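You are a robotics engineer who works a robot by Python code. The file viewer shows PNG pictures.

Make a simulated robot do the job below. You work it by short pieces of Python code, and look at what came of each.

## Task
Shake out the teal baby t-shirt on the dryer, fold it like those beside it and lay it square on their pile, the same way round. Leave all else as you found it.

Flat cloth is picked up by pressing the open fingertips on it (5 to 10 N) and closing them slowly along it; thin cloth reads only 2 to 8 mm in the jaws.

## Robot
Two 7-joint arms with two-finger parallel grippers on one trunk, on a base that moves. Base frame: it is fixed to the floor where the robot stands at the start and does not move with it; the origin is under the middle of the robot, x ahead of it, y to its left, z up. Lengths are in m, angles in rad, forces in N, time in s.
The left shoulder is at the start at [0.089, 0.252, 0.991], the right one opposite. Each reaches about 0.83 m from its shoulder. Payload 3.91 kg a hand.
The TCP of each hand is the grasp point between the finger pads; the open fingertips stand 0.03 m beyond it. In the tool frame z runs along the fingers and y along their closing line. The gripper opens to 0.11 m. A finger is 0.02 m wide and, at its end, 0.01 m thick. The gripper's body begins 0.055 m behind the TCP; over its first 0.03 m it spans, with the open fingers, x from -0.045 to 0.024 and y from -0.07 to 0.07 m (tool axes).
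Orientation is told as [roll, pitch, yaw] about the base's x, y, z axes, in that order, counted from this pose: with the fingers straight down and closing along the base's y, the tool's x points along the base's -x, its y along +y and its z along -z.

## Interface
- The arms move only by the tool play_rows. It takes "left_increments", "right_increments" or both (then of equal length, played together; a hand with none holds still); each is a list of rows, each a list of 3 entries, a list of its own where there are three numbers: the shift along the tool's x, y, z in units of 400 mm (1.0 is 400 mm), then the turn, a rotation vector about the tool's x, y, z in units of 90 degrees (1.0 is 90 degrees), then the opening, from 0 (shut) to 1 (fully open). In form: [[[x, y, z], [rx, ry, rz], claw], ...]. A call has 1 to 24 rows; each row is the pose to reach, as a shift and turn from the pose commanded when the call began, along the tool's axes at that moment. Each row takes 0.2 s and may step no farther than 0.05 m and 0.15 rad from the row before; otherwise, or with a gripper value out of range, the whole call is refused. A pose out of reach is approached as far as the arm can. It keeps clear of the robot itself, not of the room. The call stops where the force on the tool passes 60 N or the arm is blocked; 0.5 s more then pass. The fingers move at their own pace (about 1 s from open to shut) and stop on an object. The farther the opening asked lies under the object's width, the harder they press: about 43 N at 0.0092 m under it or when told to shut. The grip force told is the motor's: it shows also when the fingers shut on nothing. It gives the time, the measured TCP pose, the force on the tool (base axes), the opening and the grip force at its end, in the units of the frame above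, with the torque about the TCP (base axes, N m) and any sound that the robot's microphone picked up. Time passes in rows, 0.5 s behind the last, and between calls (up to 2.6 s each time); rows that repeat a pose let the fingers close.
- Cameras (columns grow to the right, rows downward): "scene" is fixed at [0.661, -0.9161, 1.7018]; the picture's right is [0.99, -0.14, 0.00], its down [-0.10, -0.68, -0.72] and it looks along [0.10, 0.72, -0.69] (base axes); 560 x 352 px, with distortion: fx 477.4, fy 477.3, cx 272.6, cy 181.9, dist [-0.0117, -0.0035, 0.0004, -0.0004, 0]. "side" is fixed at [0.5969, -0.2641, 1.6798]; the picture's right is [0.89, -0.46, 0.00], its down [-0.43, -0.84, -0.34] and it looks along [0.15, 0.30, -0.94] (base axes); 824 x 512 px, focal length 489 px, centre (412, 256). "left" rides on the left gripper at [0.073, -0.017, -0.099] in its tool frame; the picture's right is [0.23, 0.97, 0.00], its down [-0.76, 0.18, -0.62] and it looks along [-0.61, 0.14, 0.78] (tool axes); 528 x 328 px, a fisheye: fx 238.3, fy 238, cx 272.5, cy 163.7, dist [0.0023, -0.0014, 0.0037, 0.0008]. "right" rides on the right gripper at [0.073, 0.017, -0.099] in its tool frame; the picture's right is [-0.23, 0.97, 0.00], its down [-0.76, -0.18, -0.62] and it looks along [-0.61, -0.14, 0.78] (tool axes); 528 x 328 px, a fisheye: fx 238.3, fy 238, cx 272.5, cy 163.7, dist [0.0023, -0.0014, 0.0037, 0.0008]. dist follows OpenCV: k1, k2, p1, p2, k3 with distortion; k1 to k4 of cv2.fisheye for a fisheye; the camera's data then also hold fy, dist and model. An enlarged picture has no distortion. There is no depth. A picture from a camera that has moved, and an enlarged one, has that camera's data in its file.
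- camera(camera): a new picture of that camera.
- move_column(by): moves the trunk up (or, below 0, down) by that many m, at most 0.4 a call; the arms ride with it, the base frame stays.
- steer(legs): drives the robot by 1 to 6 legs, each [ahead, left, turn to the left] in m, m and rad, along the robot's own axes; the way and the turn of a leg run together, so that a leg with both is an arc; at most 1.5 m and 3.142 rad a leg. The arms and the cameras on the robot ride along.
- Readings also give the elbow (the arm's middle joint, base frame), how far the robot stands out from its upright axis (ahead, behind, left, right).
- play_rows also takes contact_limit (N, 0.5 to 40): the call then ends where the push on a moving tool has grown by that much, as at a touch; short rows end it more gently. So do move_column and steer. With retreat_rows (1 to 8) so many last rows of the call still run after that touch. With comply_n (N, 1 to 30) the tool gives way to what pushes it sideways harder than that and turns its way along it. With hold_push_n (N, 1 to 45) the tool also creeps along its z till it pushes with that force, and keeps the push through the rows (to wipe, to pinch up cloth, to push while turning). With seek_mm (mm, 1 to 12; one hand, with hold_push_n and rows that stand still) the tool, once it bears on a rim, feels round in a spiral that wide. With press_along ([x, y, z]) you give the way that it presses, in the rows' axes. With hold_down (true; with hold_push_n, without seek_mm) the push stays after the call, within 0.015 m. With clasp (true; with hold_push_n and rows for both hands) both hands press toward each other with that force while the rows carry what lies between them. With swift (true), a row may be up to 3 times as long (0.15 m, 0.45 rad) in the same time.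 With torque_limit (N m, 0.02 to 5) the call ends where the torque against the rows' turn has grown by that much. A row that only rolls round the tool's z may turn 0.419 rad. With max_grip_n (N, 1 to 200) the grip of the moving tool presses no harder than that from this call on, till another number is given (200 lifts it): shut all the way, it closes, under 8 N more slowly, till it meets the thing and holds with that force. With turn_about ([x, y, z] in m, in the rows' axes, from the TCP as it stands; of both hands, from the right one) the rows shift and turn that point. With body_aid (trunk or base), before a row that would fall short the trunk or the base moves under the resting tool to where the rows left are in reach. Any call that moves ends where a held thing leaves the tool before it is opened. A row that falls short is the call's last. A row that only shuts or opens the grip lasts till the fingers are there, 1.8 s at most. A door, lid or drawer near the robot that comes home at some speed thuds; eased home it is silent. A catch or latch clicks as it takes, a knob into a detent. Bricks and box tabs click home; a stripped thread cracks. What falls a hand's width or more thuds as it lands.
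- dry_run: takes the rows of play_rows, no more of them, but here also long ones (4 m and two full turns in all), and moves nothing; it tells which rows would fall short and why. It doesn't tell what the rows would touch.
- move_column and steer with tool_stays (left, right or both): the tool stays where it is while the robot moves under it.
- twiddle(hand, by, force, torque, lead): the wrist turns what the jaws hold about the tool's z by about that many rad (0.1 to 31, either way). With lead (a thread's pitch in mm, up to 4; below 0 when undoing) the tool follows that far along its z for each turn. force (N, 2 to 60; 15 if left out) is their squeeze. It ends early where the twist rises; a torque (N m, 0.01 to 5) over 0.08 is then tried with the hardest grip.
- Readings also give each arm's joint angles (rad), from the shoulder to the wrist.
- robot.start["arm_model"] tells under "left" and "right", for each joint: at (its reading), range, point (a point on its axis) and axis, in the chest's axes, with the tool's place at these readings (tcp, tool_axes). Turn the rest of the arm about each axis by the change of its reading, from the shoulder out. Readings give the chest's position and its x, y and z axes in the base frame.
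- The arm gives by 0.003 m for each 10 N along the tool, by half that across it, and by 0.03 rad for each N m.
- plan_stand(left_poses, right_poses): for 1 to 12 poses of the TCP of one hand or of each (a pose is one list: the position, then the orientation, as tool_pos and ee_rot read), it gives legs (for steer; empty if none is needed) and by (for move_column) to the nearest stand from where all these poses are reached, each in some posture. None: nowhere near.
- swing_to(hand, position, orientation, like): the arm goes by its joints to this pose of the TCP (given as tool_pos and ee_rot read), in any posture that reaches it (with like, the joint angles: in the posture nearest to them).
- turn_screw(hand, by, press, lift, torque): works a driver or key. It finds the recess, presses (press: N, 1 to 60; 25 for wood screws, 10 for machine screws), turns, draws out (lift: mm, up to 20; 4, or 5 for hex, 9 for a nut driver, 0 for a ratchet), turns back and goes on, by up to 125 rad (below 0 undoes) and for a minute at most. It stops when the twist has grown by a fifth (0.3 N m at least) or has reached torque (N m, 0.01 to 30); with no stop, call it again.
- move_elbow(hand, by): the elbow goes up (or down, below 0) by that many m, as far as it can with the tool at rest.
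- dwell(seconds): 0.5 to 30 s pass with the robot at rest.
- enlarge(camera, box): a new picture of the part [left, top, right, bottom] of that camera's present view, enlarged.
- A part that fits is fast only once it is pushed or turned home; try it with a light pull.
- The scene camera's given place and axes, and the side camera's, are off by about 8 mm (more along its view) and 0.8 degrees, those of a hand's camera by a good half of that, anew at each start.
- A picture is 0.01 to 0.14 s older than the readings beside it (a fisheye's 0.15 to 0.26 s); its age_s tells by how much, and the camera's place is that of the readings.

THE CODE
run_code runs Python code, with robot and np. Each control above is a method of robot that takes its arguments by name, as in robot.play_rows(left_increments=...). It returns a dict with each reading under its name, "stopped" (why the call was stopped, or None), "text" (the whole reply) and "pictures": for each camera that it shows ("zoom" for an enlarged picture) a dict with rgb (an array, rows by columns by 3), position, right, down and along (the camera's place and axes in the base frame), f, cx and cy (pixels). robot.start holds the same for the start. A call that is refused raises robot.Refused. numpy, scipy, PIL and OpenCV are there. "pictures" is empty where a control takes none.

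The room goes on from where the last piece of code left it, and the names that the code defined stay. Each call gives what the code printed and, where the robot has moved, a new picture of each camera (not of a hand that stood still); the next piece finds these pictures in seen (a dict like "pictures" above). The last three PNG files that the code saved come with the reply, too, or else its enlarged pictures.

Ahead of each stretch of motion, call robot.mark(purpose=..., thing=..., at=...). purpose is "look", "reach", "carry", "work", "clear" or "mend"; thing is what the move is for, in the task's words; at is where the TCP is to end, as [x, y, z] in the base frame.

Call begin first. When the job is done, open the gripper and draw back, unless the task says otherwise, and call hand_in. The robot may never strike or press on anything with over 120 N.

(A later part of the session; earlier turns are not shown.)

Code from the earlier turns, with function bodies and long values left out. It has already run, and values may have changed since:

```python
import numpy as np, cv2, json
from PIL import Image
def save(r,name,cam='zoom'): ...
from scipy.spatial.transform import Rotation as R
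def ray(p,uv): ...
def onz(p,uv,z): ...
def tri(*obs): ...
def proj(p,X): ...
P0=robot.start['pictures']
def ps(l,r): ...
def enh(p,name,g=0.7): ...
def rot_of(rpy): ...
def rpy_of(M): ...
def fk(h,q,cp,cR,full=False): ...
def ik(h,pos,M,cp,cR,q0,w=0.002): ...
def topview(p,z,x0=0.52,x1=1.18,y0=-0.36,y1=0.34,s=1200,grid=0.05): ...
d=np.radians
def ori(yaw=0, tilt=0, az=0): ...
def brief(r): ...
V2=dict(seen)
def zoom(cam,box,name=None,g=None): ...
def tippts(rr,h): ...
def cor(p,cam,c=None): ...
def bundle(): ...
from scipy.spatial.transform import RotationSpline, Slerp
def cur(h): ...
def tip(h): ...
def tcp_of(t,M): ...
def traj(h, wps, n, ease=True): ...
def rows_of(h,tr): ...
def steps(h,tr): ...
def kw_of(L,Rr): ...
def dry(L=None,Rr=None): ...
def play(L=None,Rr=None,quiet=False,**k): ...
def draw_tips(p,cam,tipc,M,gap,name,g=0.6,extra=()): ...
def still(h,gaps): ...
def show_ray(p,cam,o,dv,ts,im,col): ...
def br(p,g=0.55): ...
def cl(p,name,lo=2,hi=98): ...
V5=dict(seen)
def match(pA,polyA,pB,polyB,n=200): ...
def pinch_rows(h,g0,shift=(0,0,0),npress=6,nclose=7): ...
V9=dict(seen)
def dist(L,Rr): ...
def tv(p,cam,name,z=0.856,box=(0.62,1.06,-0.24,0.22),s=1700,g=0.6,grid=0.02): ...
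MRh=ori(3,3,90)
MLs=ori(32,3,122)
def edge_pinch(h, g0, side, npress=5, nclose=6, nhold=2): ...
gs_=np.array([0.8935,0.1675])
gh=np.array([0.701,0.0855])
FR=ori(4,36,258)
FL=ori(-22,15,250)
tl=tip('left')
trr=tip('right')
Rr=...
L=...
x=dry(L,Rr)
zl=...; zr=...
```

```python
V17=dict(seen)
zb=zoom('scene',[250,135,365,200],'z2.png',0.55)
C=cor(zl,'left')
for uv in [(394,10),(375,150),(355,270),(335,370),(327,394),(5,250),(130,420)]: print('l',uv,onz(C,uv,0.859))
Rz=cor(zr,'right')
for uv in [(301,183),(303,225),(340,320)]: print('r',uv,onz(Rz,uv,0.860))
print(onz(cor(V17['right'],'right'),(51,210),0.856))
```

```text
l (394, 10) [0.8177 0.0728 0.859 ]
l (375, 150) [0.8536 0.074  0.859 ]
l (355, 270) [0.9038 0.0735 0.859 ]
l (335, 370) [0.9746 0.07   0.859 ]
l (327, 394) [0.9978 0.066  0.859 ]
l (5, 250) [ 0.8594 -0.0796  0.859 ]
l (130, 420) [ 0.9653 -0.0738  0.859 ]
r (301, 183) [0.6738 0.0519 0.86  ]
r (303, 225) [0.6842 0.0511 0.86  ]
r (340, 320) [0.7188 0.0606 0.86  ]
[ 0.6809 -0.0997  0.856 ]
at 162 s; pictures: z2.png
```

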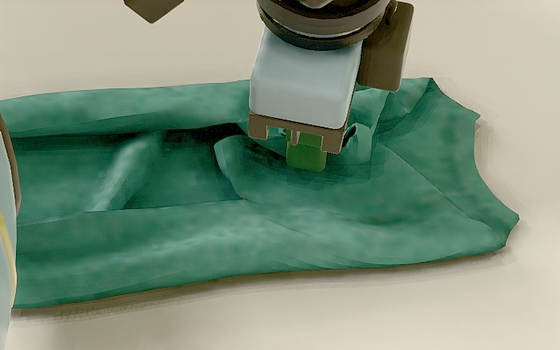

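```python
tl=tip('left');trr=tip('right')
Rr=traj('right',[(0.1,trr+[0,-0.004,0.0],None,0),(0.25,trr+[0,-0.012,0.003],None,0.014),(0.45,trr+[0,-0.034,0.007],None,0.018),(0.68,trr+[0.0,-0.075,0.045],ori(0,30,258),0.025),(1,(0.73,-0.15,0.95),ori(-20,22,250),0.03)],16,ease=False)
L=traj('left',[(0.25,tl+[-0.004,-0.016,0.001],ori(-20,17,245),0),(0.42,tl+[-0.008,-0.027,0.0],None,0.018),(0.62,tl+[-0.014,-0.046,0.002],ori(-20,17,235),0.02),(0.8,tl+[-0.012,-0.04,0.04],ori(-25,10,200),0.025),(1,(0.91,0.04,0.95),ori(-42,10,120),0.03)],16,ease=False)
x=dry(L,Rr)
if 'every row is in reach' in x['text'] and steps('left',L)[1]<0.149:
    robot.mark(purpose='clear',thing='folded left side of the teal baby t-shirt',at=L[-1][0].tolist())
    r=play(L,Rr)
    za=zoom('side',[365,140,590,330],'z1.png',0.55); tv(za,'side','z3.png',z=0.858,box=(0.62,1.06,-0.22,0.24))
    zb=zoom('scene',[225,135,365,205],'z2.png',0.55)
```

```text
L steps (np.float64(0.04), 0.112)
R steps (np.float64(0.029), 0.072)
every row is in reach
stopped: None t 165.6
left tip [0.9108 0.0385 0.9505] rpy [ -3.3  -9.7 -41.8] F [0.2, -0.5, 0.3] gap 0.0302 grip 0.0 q [ 2.19  0.32 -1.6   1.23  1.7  -1.44  0.18]
right tip [ 0.7311 -0.1505  0.9504] rpy [ 21.7   0.1 -20. ] F [-0.6, 0.5, 0.0] gap 0.029 grip 0.1 q [ 1.88  0.83 -1.21  2.17 -1.59  1.44 -1.48]
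["left joints allow a turn about the tool's z of: [3.142, -2.793]", "right joints allow a turn about the tool's z of: [4.363, -1.396]"]
at 166 s; pictures: scene, right, left, side, z1.png, z3.png, z2.png
```

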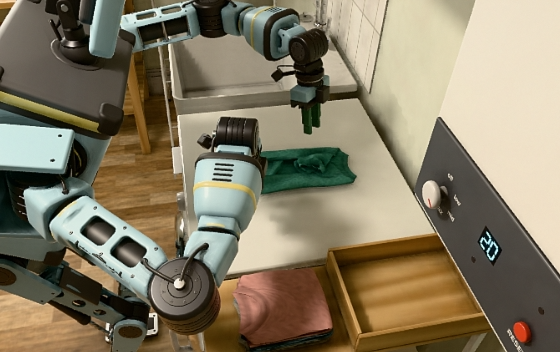

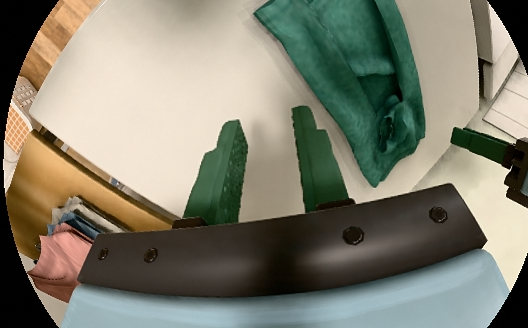

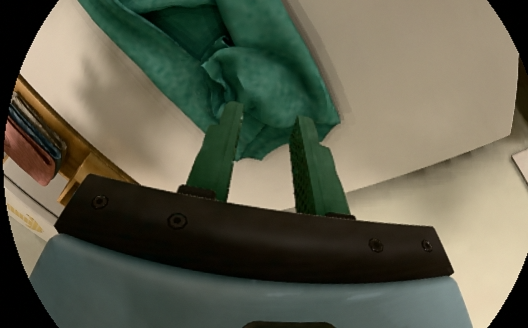

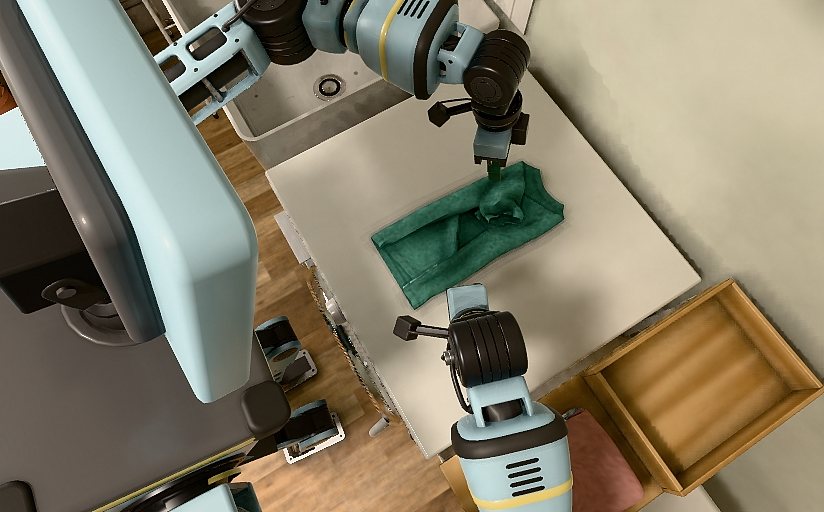

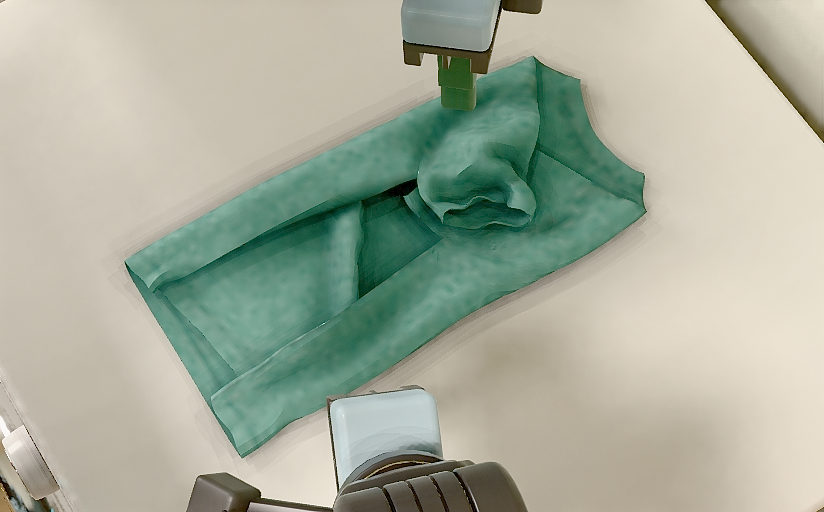

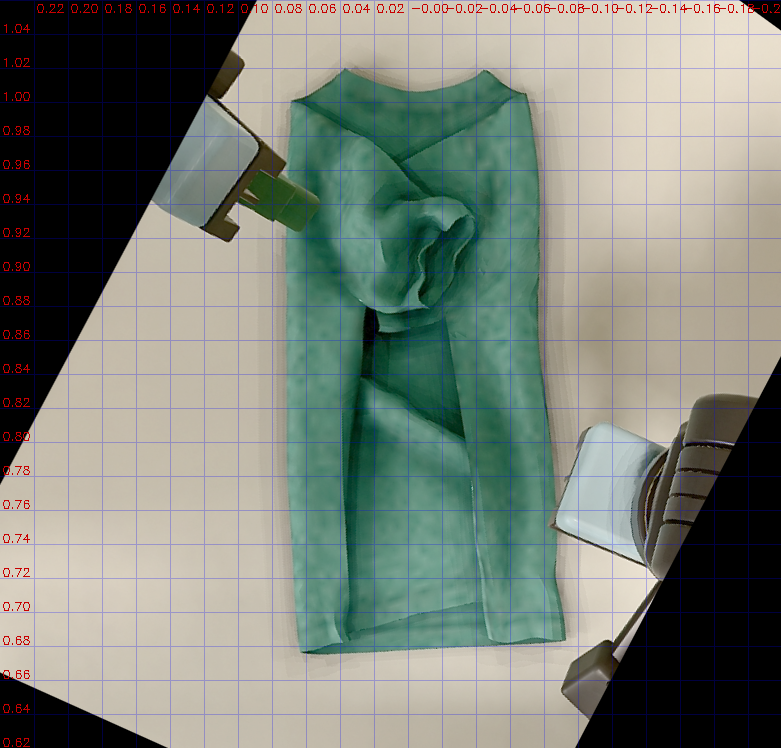

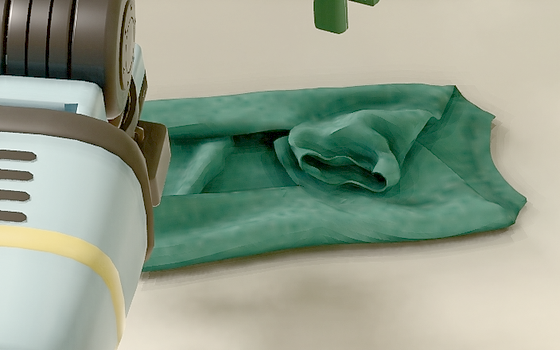

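```python
V18=dict(seen)
z1=zoom('side',[465,150,575,240],'z1.png',0.5)
z2=zoom('scene',[288,138,362,188],'z2.png',0.5)
z3=zoom('right',[340,70,440,195],'z3.png',0.55)
```

```text
at 166 s; pictures: z1.png, z2.png, z3.png
```

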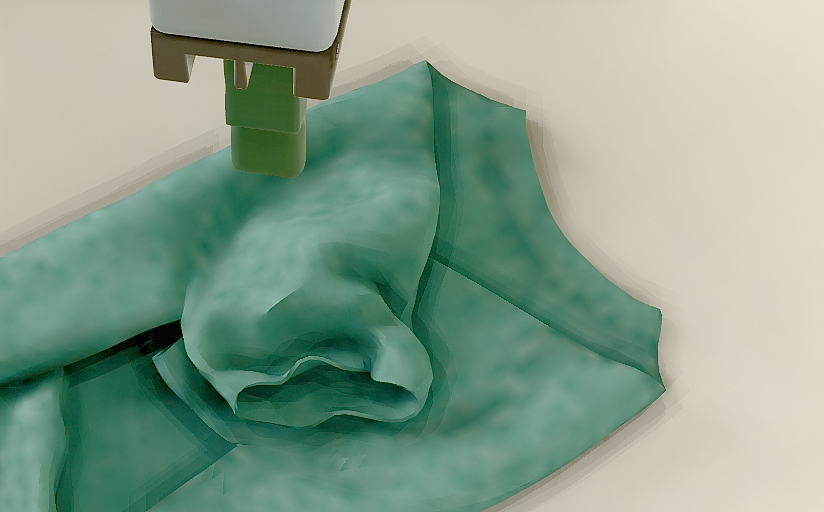

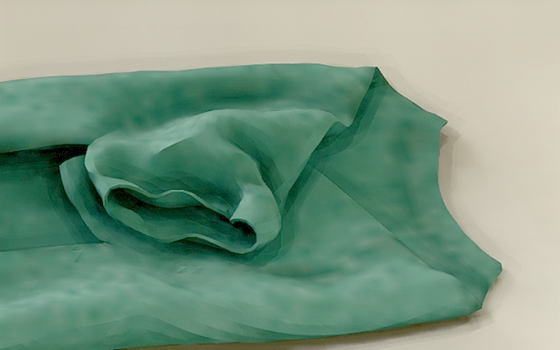

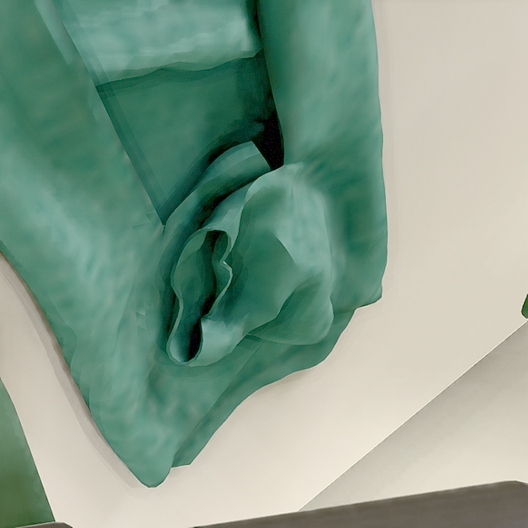

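```python
A,B=cor(z1,'side'),cor(z2,'scene')
for n,a,b in [('L corner',(427,61),(376,67)),('L collar',(525,110),(447,121)),('R collar',(661,310),(501,264)),('R corner',(665,389),(481,309)),('cuff near',(235,400),(106,195)),('cuff top',(315,358),(178,192)),('cuff far',(372,377),(231,219)),('hump',(310,270),(205,128)),('sh edge',(440,188),(338,120))]:
    print(n,tri((A,a),(B,b)))
A=cor(za,'side')
print('hem',onz(A,(126,263),0.855),onz(A,(243,457),0.855))
print('knee',tri((cor(V2['side'],'side'),(285,325)),(cor(V2['scene'],'scene'),(152,262))), onz(cor(V2['side'],'side'),(316,372),0.02))
```

```text
L corner (array([1.0007, 0.0679, 0.8584]), [0.00039711614041566004, 0.00039711614041568774])
L collar (array([1.0229, 0.0391, 0.8524]), [0.00019502967079648508, 0.00019502967079599042])
R collar (array([ 1.0222, -0.0439,  0.8527]), [9.11057040695827e-05, 9.110570406944771e-05])
R corner (array([ 1.0075, -0.0682,  0.8539]), [0.00022768784338159592, 0.00022768784338125163])
cuff near (array([ 0.8755, -0.0137,  0.8755]), [2.656611126089191e-05, 2.656611126095115e-05])
cuff top (array([ 0.9043, -0.0129,  0.8741]), [0.001329367736620599, 0.0013293677366210828])
cuff far (array([ 0.9208, -0.0249,  0.8685]), [0.00044019951542325215, 0.0004401995154235504])
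hump (array([0.9173, 0.0118, 0.8822]), [0.00035868102761528285, 0.0003586810276152861])
sh edge (array([0.9721, 0.0199, 0.8743]), [0.00021074311177068437, 0.0002107431117708394])
hem [0.6773 0.0625 0.855 ] [ 0.685  -0.0918  0.855 ]
knee (array([0.4021, 0.1502, 0.3198]), [0.0040647123628081904, 0.004064712362808072]) [0.3842 0.0469 0.02  ]
at 166 s; pictures: none, as the robot has not moved
```

```python
def lower_y(M,deg):
    # lowers the finger on the tool's +y side
    a=M@R.from_euler('x',d(deg)).as_matrix(); b=M@R.from_euler('x',-d(deg)).as_matrix()
    return (a if a[2,1]<b[2,1] else b) if deg>0 else (a if a[2,1]>b[2,1] else b)
SL=lower_y(ori(-58,25,122),4); SRr=lower_y(ori(-120,25,240),4)
cl_=np.array([0.999,0.052,0.856]); cr_=np.array([1.004,-0.0525,0.856])
L=traj('left',[(0.7,cl_-0.06*SL[:,2]+[0,0.0,0],SL,0.028),(1,cl_-0.022*SL[:,2],SL,0.028)],16)
Rr=traj('right',[(0.75,cr_-0.06*SRr[:,2]+[-0.015,-0.005,0],ori(-110,25,240),0.028),(1,cr_-0.022*SRr[:,2],SRr,0.028)],16)
x=dry(L,Rr)
```

```text
L steps (np.float64(0.011), 0.043)
R steps (np.float64(0.029), 0.162)
every row is in reach
at 166 s; pictures: scene, side
```

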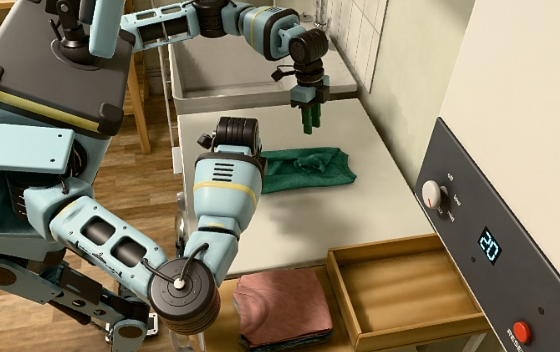

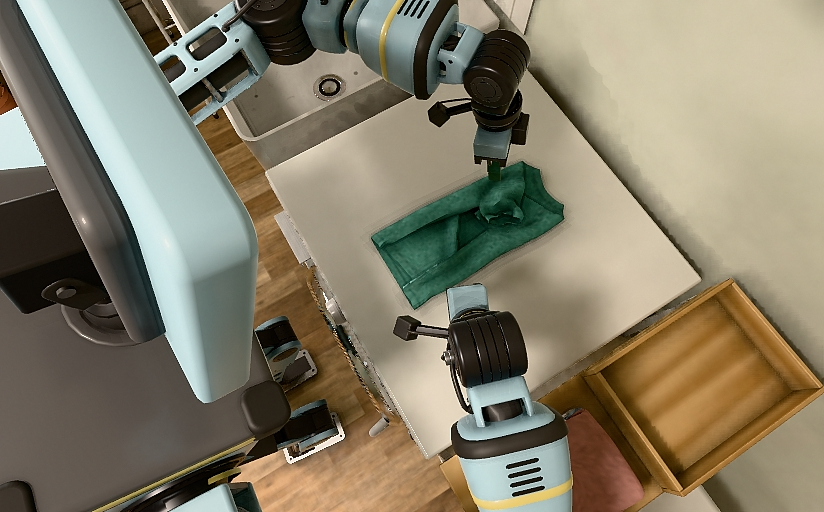

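```python
L=traj('left',[(0.7,cl_-0.06*SL[:,2],SL,0.028),(1,cl_-0.022*SL[:,2],SL,0.028)],18)
Rr=traj('right',[(0.75,cr_-0.06*SRr[:,2]+[-0.015,-0.005,0],ori(-107,25,240),0.028),(1,cr_-0.022*SRr[:,2],SRr,0.028)],18)
print(steps('right',Rr))
robot.mark(purpose='reach',thing='shoulders of the teal baby t-shirt',at=tcp_of(cl_,SL).tolist())
r=play(L,Rr)
zl=zoom('left',[180,30,370,190]); draw_tips(zl,'left',cl_,SL,0.028,'z1.png',extra=[(1.0007,0.0679,0.8584),(1.0229,0.0391,0.8524)])
zr=zoom('right',[170,30,360,190]); draw_tips(zr,'right',cr_,SRr,0.028,'z2.png',extra=[(1.0075,-0.0682,0.8539),(1.0222,-0.0439,0.8527)])
```

```text
(np.float64(0.026), 0.139)
stopped: None t 169.6
left tip [0.9944 0.062  0.8753] rpy [ -4.  -25.  -57.9] F [0.1, -1.7, 0.7] gap 0.0281 grip 0.1 q [ 1.98  0.29 -1.5   0.86  1.74 -1.19 -0.52]
right tip [ 0.9996 -0.0591  0.8768] rpy [  -4.1   24.9 -119.9] F [-0.5, -0.5, 0.3] gap 0.029 grip 0.1 q [ 1.9   0.08 -1.2   0.65 -1.68  1.3  -0.56]
["left joints allow a turn about the tool's z of: [2.443, -3.491]", "right joints allow a turn about the tool's z of: [3.491, -2.443]"]
at 170 s; pictures: scene, right, left, side, z1.png, z2.png
```

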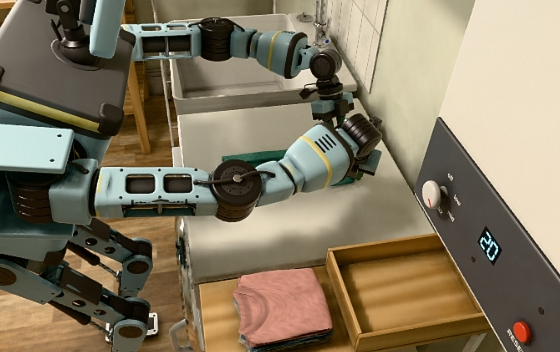

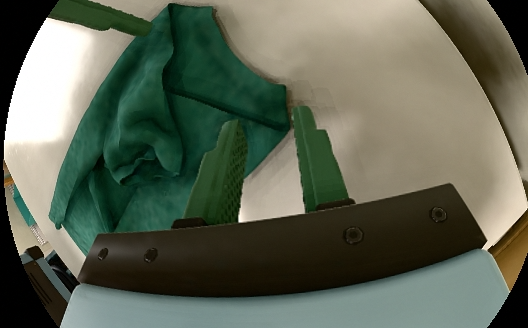

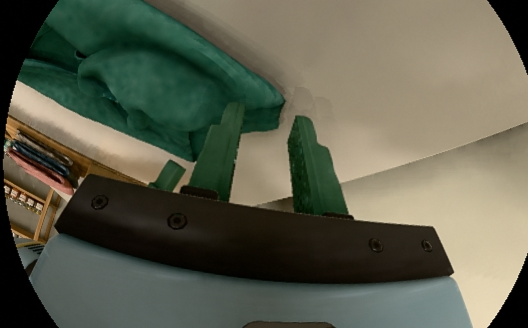

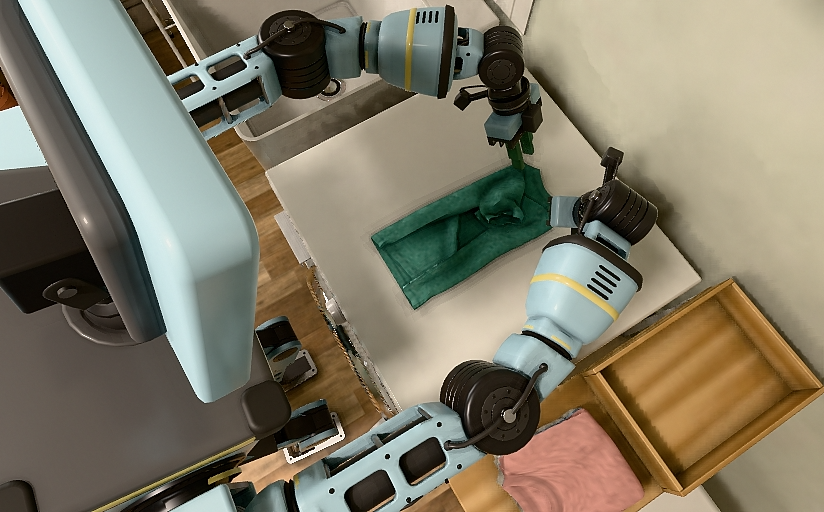

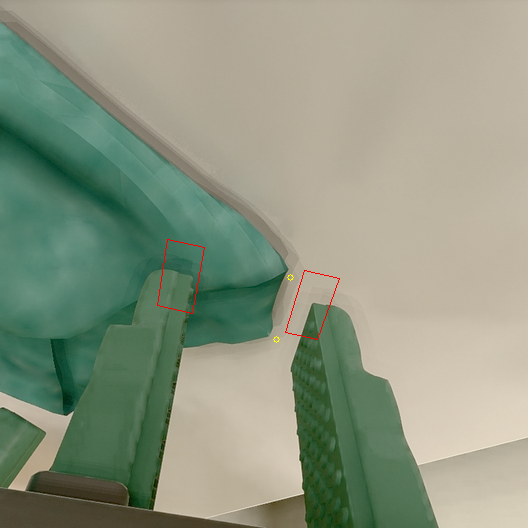

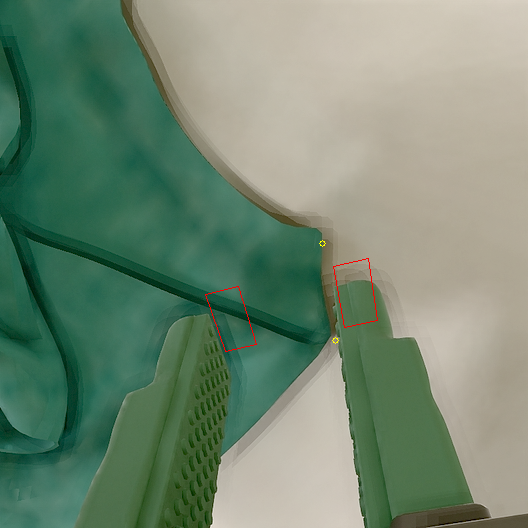

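```python
cl2=cl_+[0.0008,-0.003,0]; cr2=cr_+[-0.0005,0.001,0]
L=traj('left',[(1,cl2-0.006*SL[:,2],SL,0.028)],2); Rr=traj('right',[(1,cr2-0.006*SRr[:,2],SRr,0.028)],2)
robot.mark(purpose='reach',thing='shoulders of the teal baby t-shirt',at=tcp_of(cl2,SL).tolist())
r=play(L,Rr,quiet=True)
robot.mark(purpose='work',thing='shoulders of the teal baby t-shirt',at=tcp_of(cl2,SL).tolist())
r=play(edge_pinch('left',0.028,-1,nhold=3),edge_pinch('right',0.028,-1,nhold=3),hold_push_n=6)
zl=zoom('left',[180,40,370,190],'z1.png',0.55); zr=zoom('right',[170,40,360,190],'z2.png',0.55)
```

```text
stopped: None t 173.4
left tip [0.9904 0.0423 0.8569] rpy [ -3.8 -25.2 -57.9] F [0.6, 1.3, 6.8] gap 0.0023 grip 43.1 q [ 1.95  0.26 -1.5   0.86  1.71 -1.15 -0.49]
right tip [ 0.9928 -0.0451  0.8557] rpy [  -3.8   25.4 -119.7] F [0.2, -0.1, 6.2] gap 0.0025 grip 42.5 q [ 1.86  0.07 -1.22  0.68 -1.69  1.26 -0.53]
["left joints allow a turn about the tool's z of: [2.443, -3.491]", "right joints allow a turn about the tool's z of: [3.491, -2.443]"]
at 173 s; pictures: scene, right, left, side, z1.png, z2.png
```

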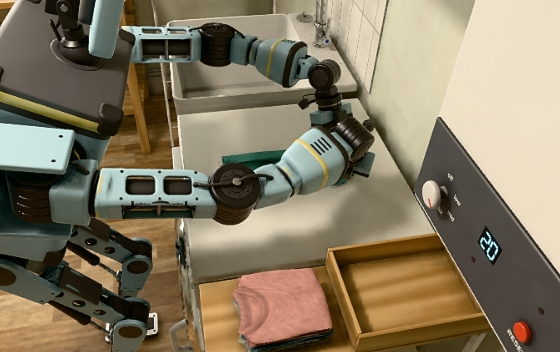

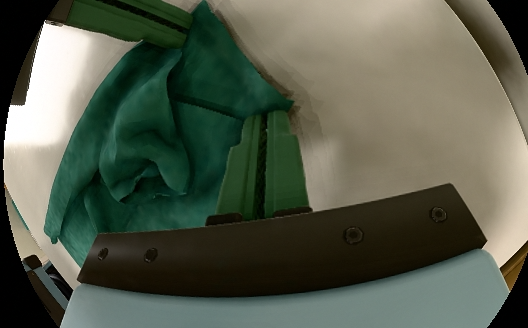

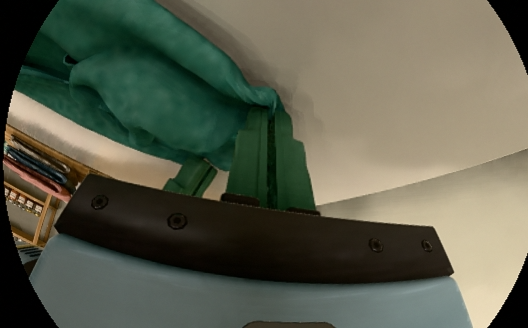

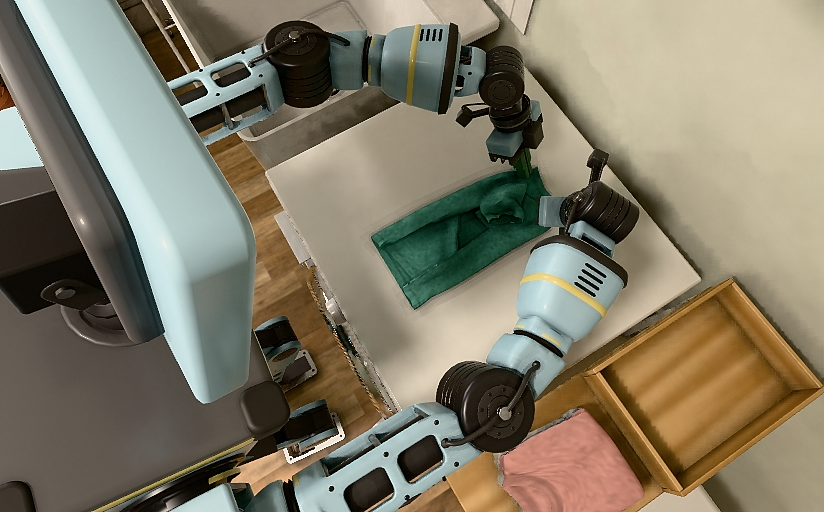

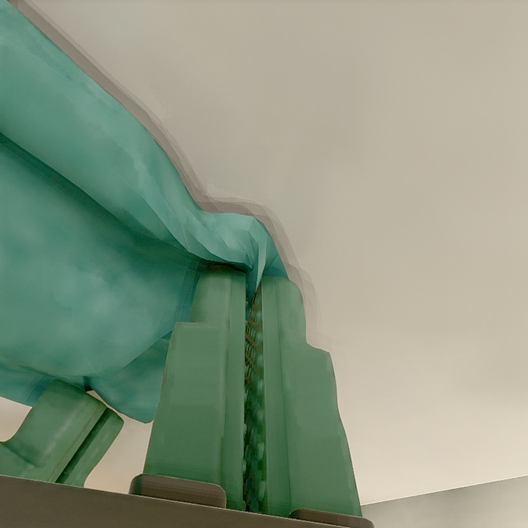

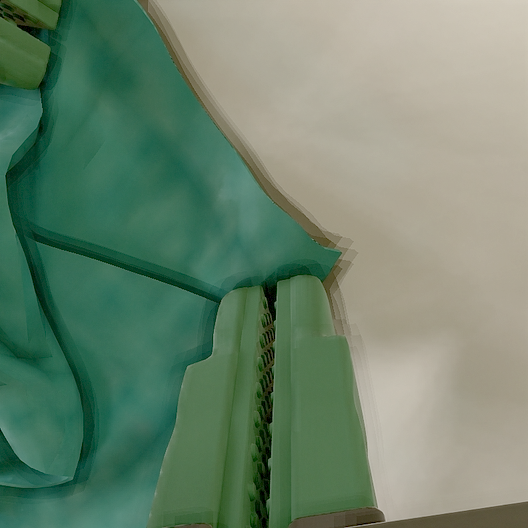

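```python
tl0=tip('left').copy(); tr0=tip('right').copy()
endL=np.array([0.691,0.0305,0.873]); endR=np.array([0.696,-0.0595,0.873])
EL=ori(-118,33,135); ER=ori(-62,33,225)
def arc(t0,t1,M0,M1,th):
    f=(1-np.cos(th))/2; p=t0+(t1-t0)*f; p[2]=t0[2]+(t1[2]-t0[2])*th/np.pi+0.124*np.sin(th)
    return p,Slerp([0,1],R.from_matrix([M0,M1]))(th/np.pi).as_matrix()
def arc_wps(t0,t1,M0,M1,a,b,k=6):
    return [((i+1)/k,*arc(t0,t1,M0,M1,d(a+(b-a)*(i+1)/k)),0) for i in range(k)]
ML0=cur('left')[1]; MR0=cur('right')[1]
Lf=traj('left',arc_wps(tl0,endL,ML0,EL,0,180,12),24); Rf=traj('right',arc_wps(tr0,endR,MR0,ER,0,180,12),24)
x=dry(Lf,Rf)
if 'every row is in reach' in x['text']:
    L=traj('left',arc_wps(tl0,endL,ML0,EL,0,60),8); Rr=traj('right',arc_wps(tr0,endR,MR0,ER,0,60),8)
    robot.mark(purpose='work',thing='teal baby t-shirt (fold the collar end onto the hem)',at=Lf[-1][0].tolist())
    r=play(L,Rr)
    za=zoom('side',[365,110,590,330],'z1.png',0.55)
```

```text
L steps (np.float64(0.025), 0.057)
R steps (np.float64(0.025), 0.056)
every row is in reach
stopped: None t 175.6
left tip [0.9156 0.0379 0.9666] rpy [ 10.  -23.8 -80.8] F [-0.9, 0.2, 0.4] gap 0.0023 grip 43.1 q [ 2.13  0.49 -1.49  1.45  1.62 -1.23 -0.41]
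right tip [ 0.9199 -0.0482  0.9666] rpy [  9.7  23.9 -98.3] F [-0.1, 1.0, 0.2] gap 0.0024 grip 43.3 q [ 1.96  0.33 -1.23  1.35 -1.73  1.4  -0.4 ]
["left joints allow a turn about the tool's z of: [2.443, -3.316]", "right joints allow a turn about the tool's z of: [3.491, -2.618]"]
at 176 s; pictures: scene, right, left, side, z1.png
```

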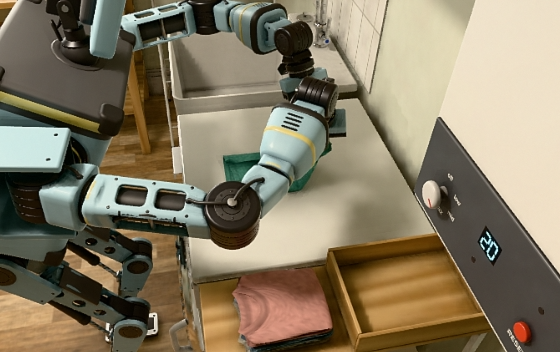

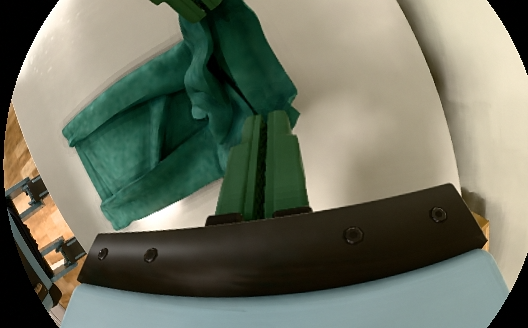

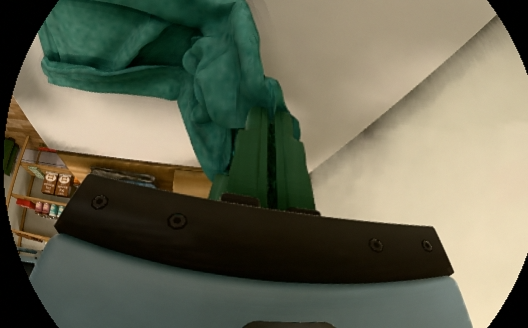

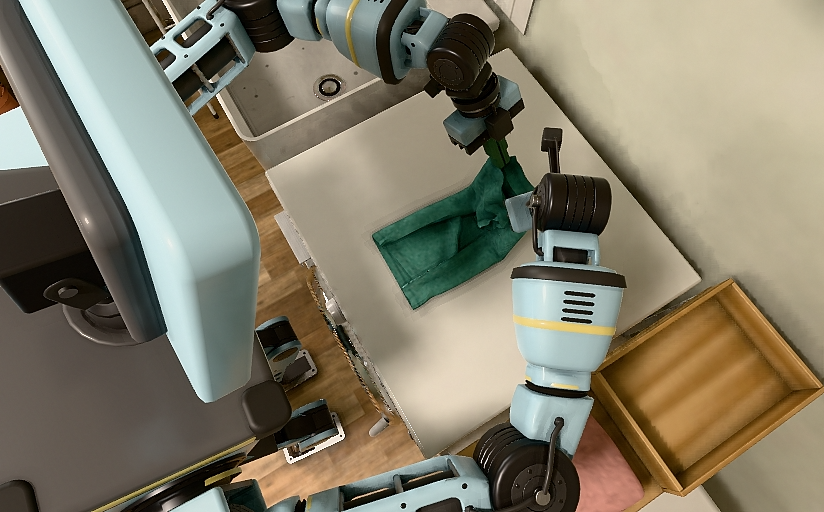

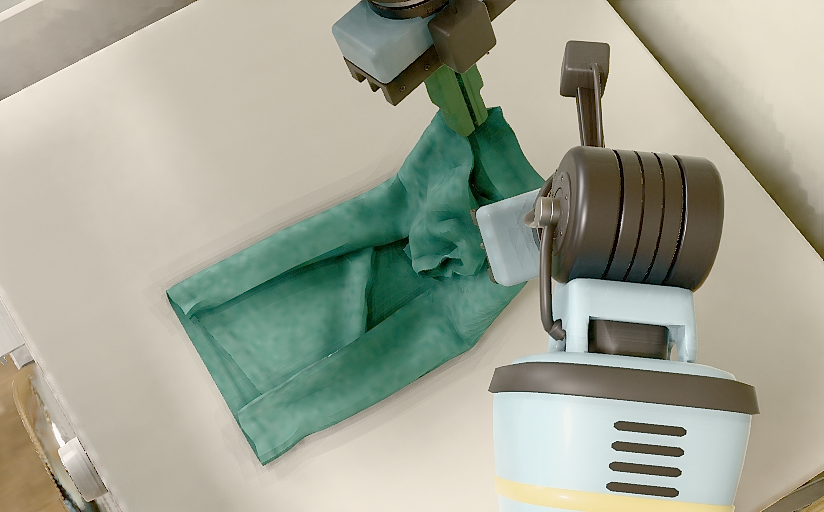

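```python
L=traj('left',arc_wps(tl0,endL,ML0,EL,60,180,8),15); Rr=traj('right',arc_wps(tr0,endR,MR0,ER,60,180,8),15)
robot.mark(purpose='work',thing='teal baby t-shirt (fold the collar end onto the hem)',at=L[-1][0].tolist())
r=play(L,Rr)
za=zoom('side',[355,170,520,320],'z1.png',0.55)
zl=zoom('left',[150,20,420,200],'z2.png',0.55); zr=zoom('right',[150,0,420,200],'z3.png',0.55)
```

```text
stopped: None t 179.2
left tip [0.6894 0.0296 0.8735] rpy [  31.8   -9.  -120.4] F [0.2, 0.4, -0.1] gap 0.0023 grip 43.0 q [ 2.02  0.72 -1.74  2.44  0.88 -1.17 -0.19]
right tip [ 0.6948 -0.0606  0.8725] rpy [ 31.9   9.2 -59.6] F [-0.4, 1.0, 0.2] gap 0.0024 grip 42.6 q [ 1.77  0.62 -1.49  2.38 -2.28  1.35 -0.29]
["left joints allow a turn about the tool's z of: [3.665, -4.014]", "right joints allow a turn about the tool's z of: [4.189, -4.014]"]
at 179 s; pictures: scene, right, left, side, z1.png, z2.png, z3.png
```

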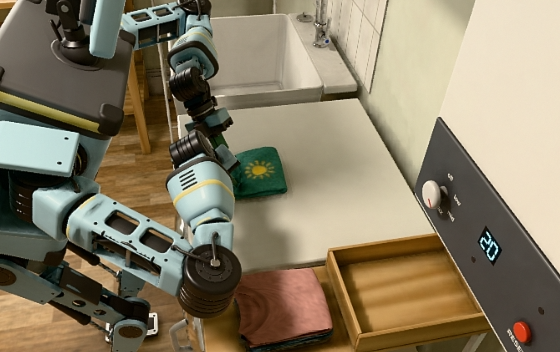

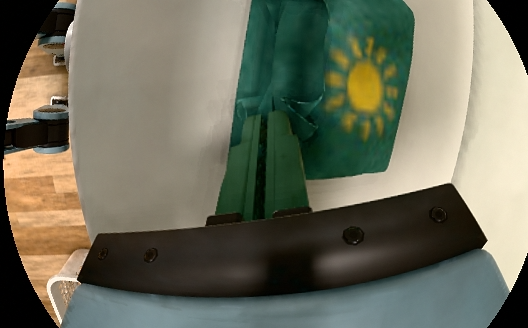

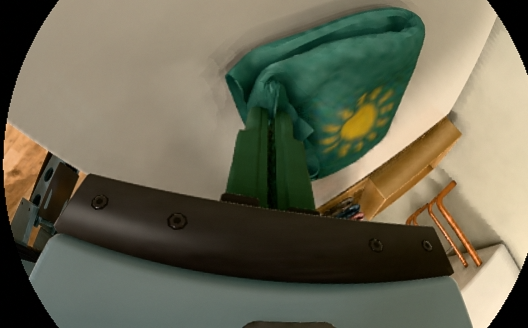

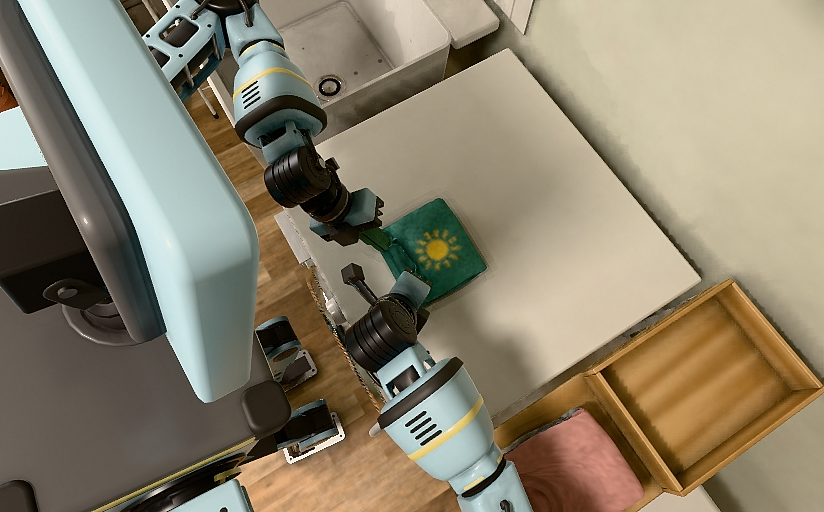

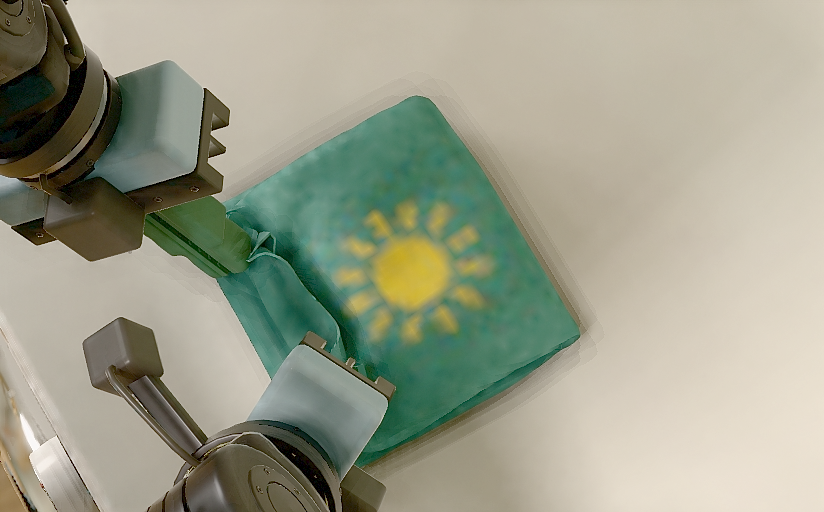

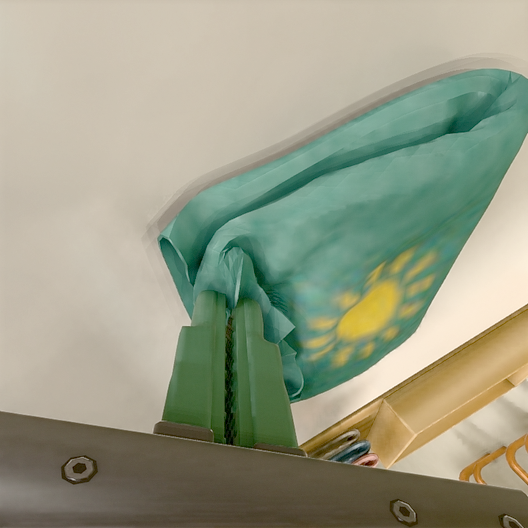

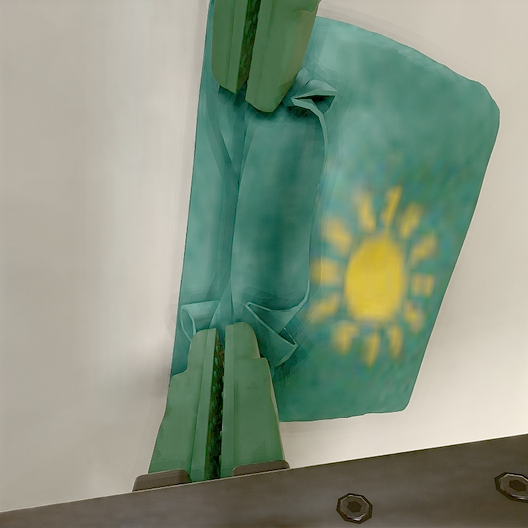

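```python
A=cor(za,'side'); print('fold corners',onz(A,(418,97),0.865),onz(A,(580,335),0.86))
tl=tip('left');trr=tip('right')
L=traj('left',[(0.3,tl+[-0.007,0.002,0.002],ori(-116,31,133),0.016),(0.62,tl+[-0.026,0.004,0.003],ori(-110,26,122),0.02),(1,tl+[-0.005,0.004,0.045],ori(-95,24,105),0.02)],10,ease=False)
Rr=traj('right',[(0.3,trr+[-0.007,-0.002,0.002],ori(-64,31,227),0.016),(0.62,trr+[-0.026,-0.004,0.003],ori(-70,26,238),0.02),(1,trr+[-0.005,-0.004,0.045],ori(-85,24,255),0.02)],10,ease=False)
x=dry(L,Rr)
if 'every row is in reach' in x['text']:
    robot.mark(purpose='clear',thing='collar end of the teal baby t-shirt',at=L[-1][0].tolist())
    r=play(L,Rr)
    za=zoom('side',[355,180,520,320],'z1.png',0.55)
    zl=zoom('left',[150,20,420,200],'z2.png',0.55); zr=zoom('right',[150,0,420,200],'z3.png',0.55)
```

```text
fold corners [0.8209 0.0698 0.865 ] [ 0.8309 -0.0859  0.86  ]
L steps (np.float64(0.02), 0.083)
R steps (np.float64(0.02), 0.083)
every row is in reach
stopped: None t 181.7
left tip [0.6856 0.0341 0.9185] rpy [  8.8 -22.7 -96.9] F [-0.3, -1.0, 0.1] gap 0.0201 grip 0.1 q [ 2.1   0.75 -1.58  2.28  1.49 -1.16 -0.1 ]
right tip [ 0.6905 -0.063   0.9172] rpy [  8.9  22.5 -82.6] F [0.4, -0.5, -0.2] gap 0.0196 grip 0.0 q [ 1.81  0.61 -1.28  2.23 -1.77  1.4  -0.1 ]
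["left joints allow a turn about the tool's z of: [2.793, -3.142]", "right joints allow a turn about the tool's z of: [3.142, -2.967]"]
at 182 s; pictures: scene, right, left, side, z1.png, z2.png, z3.png
```

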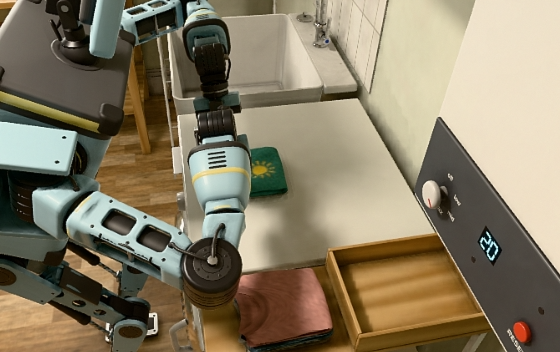

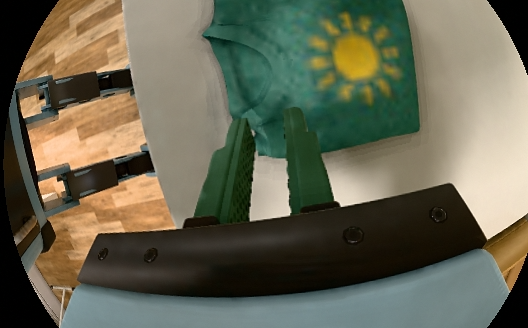

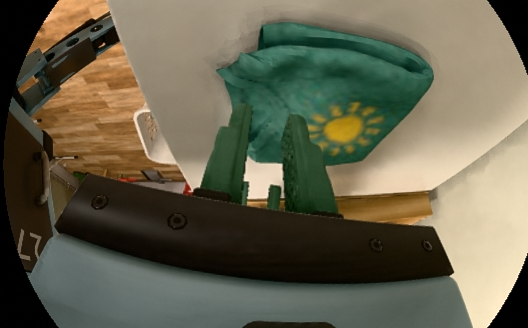

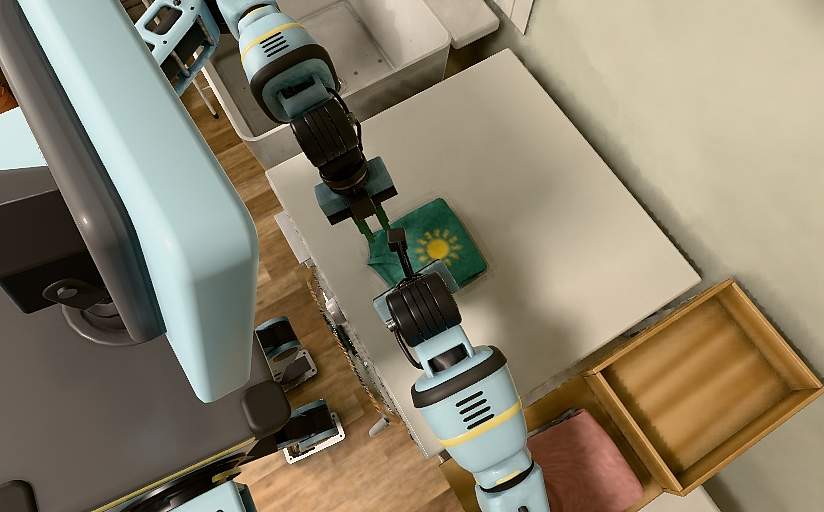

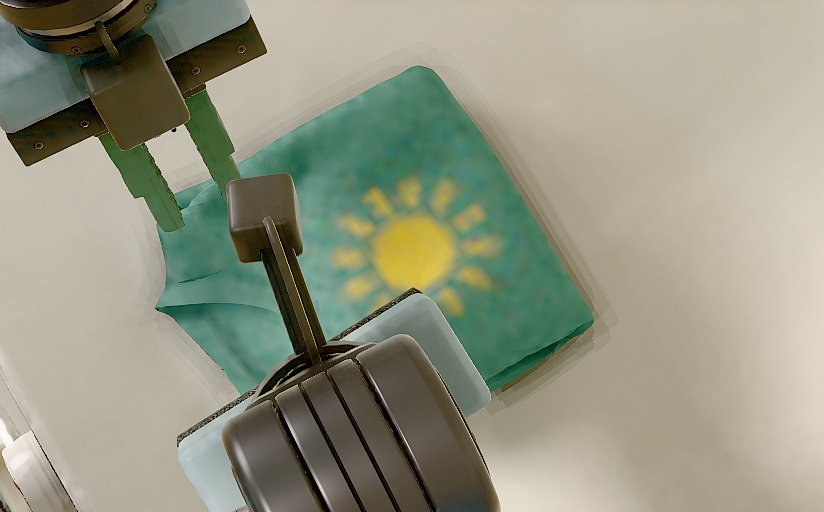

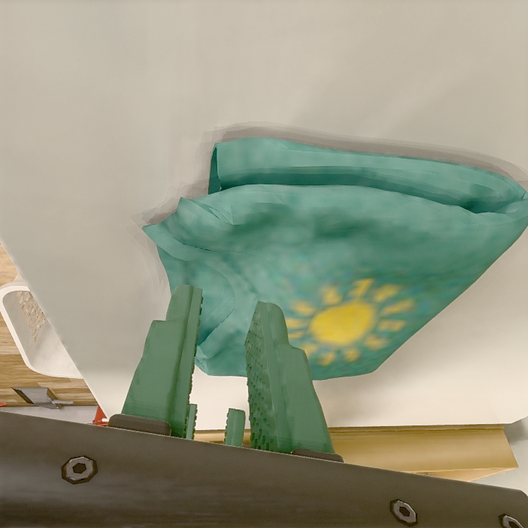

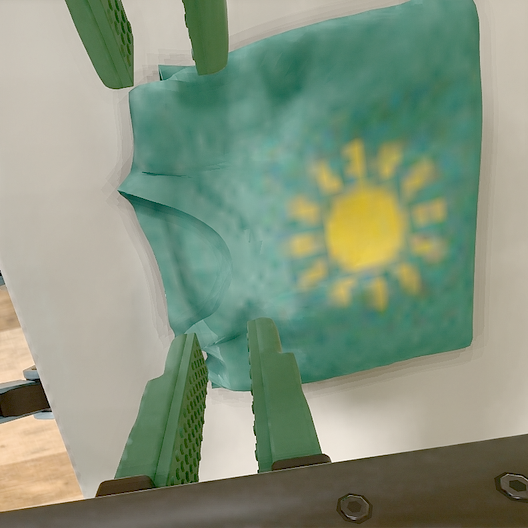

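```python
V19=dict(seen)
bx=(0.62,0.87,-0.13,0.11)
tv(za,'side','z1.png',z=0.866,box=bx,s=2900)
tv(zr,'right','z2.png',z=0.866,box=bx,s=2900)
A,Rz,C=cor(za,'side'),cor(zr,'right'),cor(zl,'left')
print('L collar',tri((A,(155,308)),(Rz,(118,190)),(C,(143,227))))
print('L shoulder',tri((Rz,(131,90)),(C,(181,198))))
print('L hem',tri((Rz,(160,66)),(C,(218,143))))
print('fold L',tri((A,(425,67)),(Rz,(470,0))))
print('fold R',tri((A,(594,321)),(Rz,(471,346))))
print('sun',tri((A,(412,250)),(Rz,(365,227)),(C,(343,323))))
print('neck',tri((Rz,(232,275)),(C,(240,305))))
zb=zoom('scene',[235,135,305,205],'z3.png',0.55)
```

```text
L collar (array([0.6472, 0.0212, 0.8571]), [0.002045047649341503, 0.0028495377091068237, 0.0012928444888692934])
L shoulder (array([0.665 , 0.0547, 0.8783]), [0.0010971545340451676, 0.0010971545340448996])
L hem (array([0.6786, 0.0695, 0.8655]), [0.0003836991597456111, 0.00038369915974553])
fold L (array([0.8173, 0.0629, 0.885 ]), [0.002750663565988886, 0.0027506635659890304])
fold R (array([ 0.8279, -0.0887,  0.8776]), [0.0011427415685584365, 0.001142741568558418])
sun (array([ 0.7679, -0.0183,  0.8779]), [0.0005914259190537141, 0.0019797886013751547, 0.002280385162290602])
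neck (array([ 0.702 , -0.0287,  0.8598]), [0.0026565354625758034, 0.0026565354625755497])
at 182 s; pictures: z1.png, z2.png, z3.png
```

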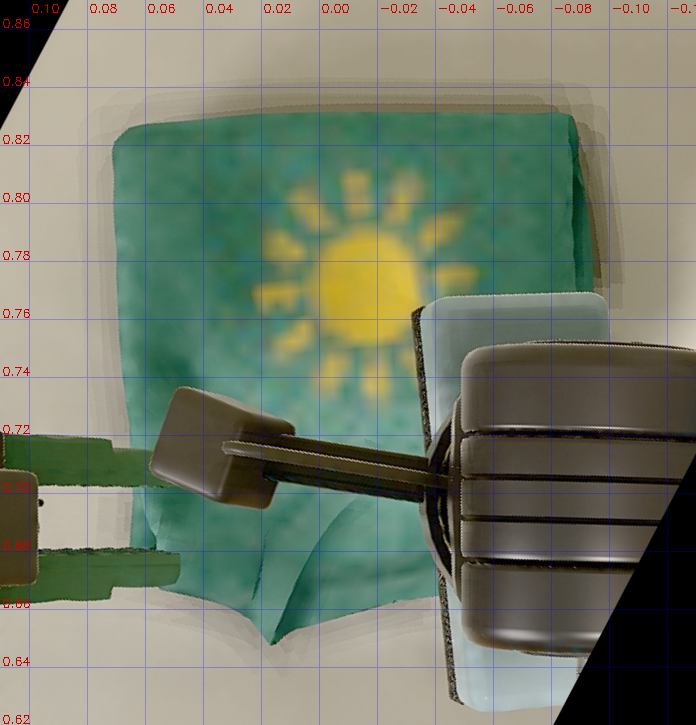

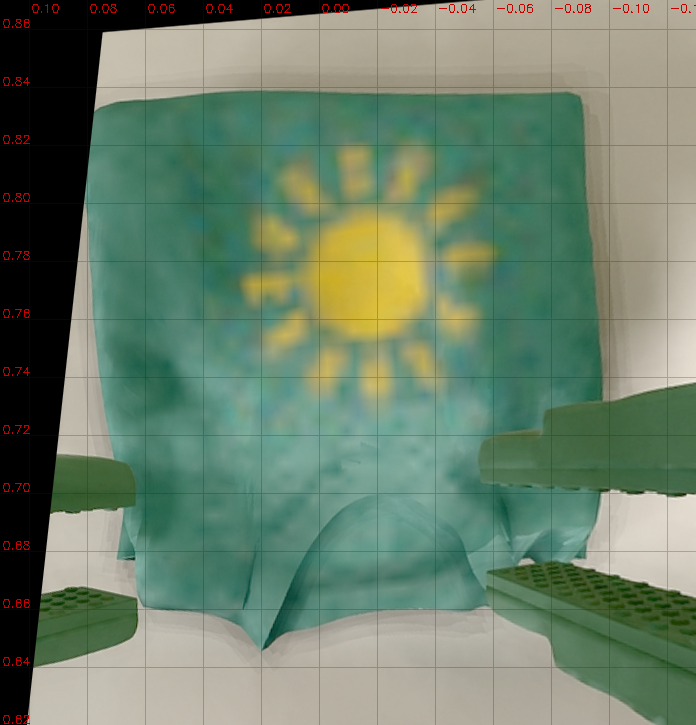

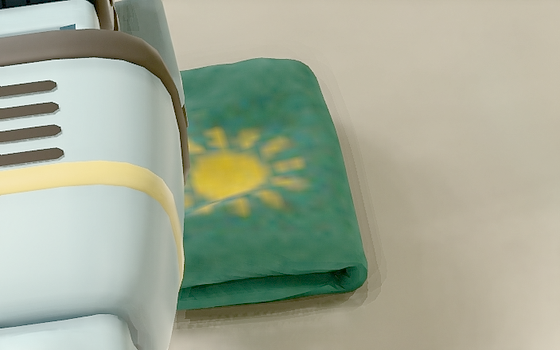

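```python
R0c=P0['right']; R2c=V2['right']; R5=V5['right']
for n,a,b in [('basket rim a',(40,68),(27,52)),('basket rim b',(68,132),(45,85)),('basket rim c',(135,110),(108,45))]:
    print(n,tri((R0c,a),(R2c,b)))
print('basket base',onz(R0c,(147,70),0.0),onz(R0c,(135,42),0.0))
for n,a,b in [('white corner',(103,133),(82,92))]:
    print(n,tri((R0c,a),(R2c,b)))
# floor plan from the start picture of the right hand
Image.fromarray(topview(dict(R0c,rgb=br(R0c,0.7)),0.0,-0.3,1.1,-1.5,0.2,500,0.1)).save('z1.png')
Image.fromarray(cv2.resize(br(V9['left'],0.7),None,fx=2,fy=2)).save('z2.png')
Image.fromarray(cv2.resize(br(V5['left'],0.7),None,fx=2,fy=2)).save('z3.png')
```

```text
basket rim a (array([-0.1793, -2.8973, -0.9357]), [0.04474862522199293, 0.04474862522199246])
basket rim b (array([ 0.4557, -1.3122,  0.2491]), [0.001533817457816471, 0.001533817457816698])
basket rim c (array([ 0.4785, -0.7627,  0.3077]), [0.006568322117998377, 0.006568322117998424])
basket base [ 0.3792 -0.8107  0.    ] [ 0.2172 -0.8132  0.    ]
white corner (array([ 0.6082, -1.2818,  0.049 ]), [0.005910571430602256, 0.005910571430602639])
at 182 s; pictures: z1.png, z2.png, z3.png
```

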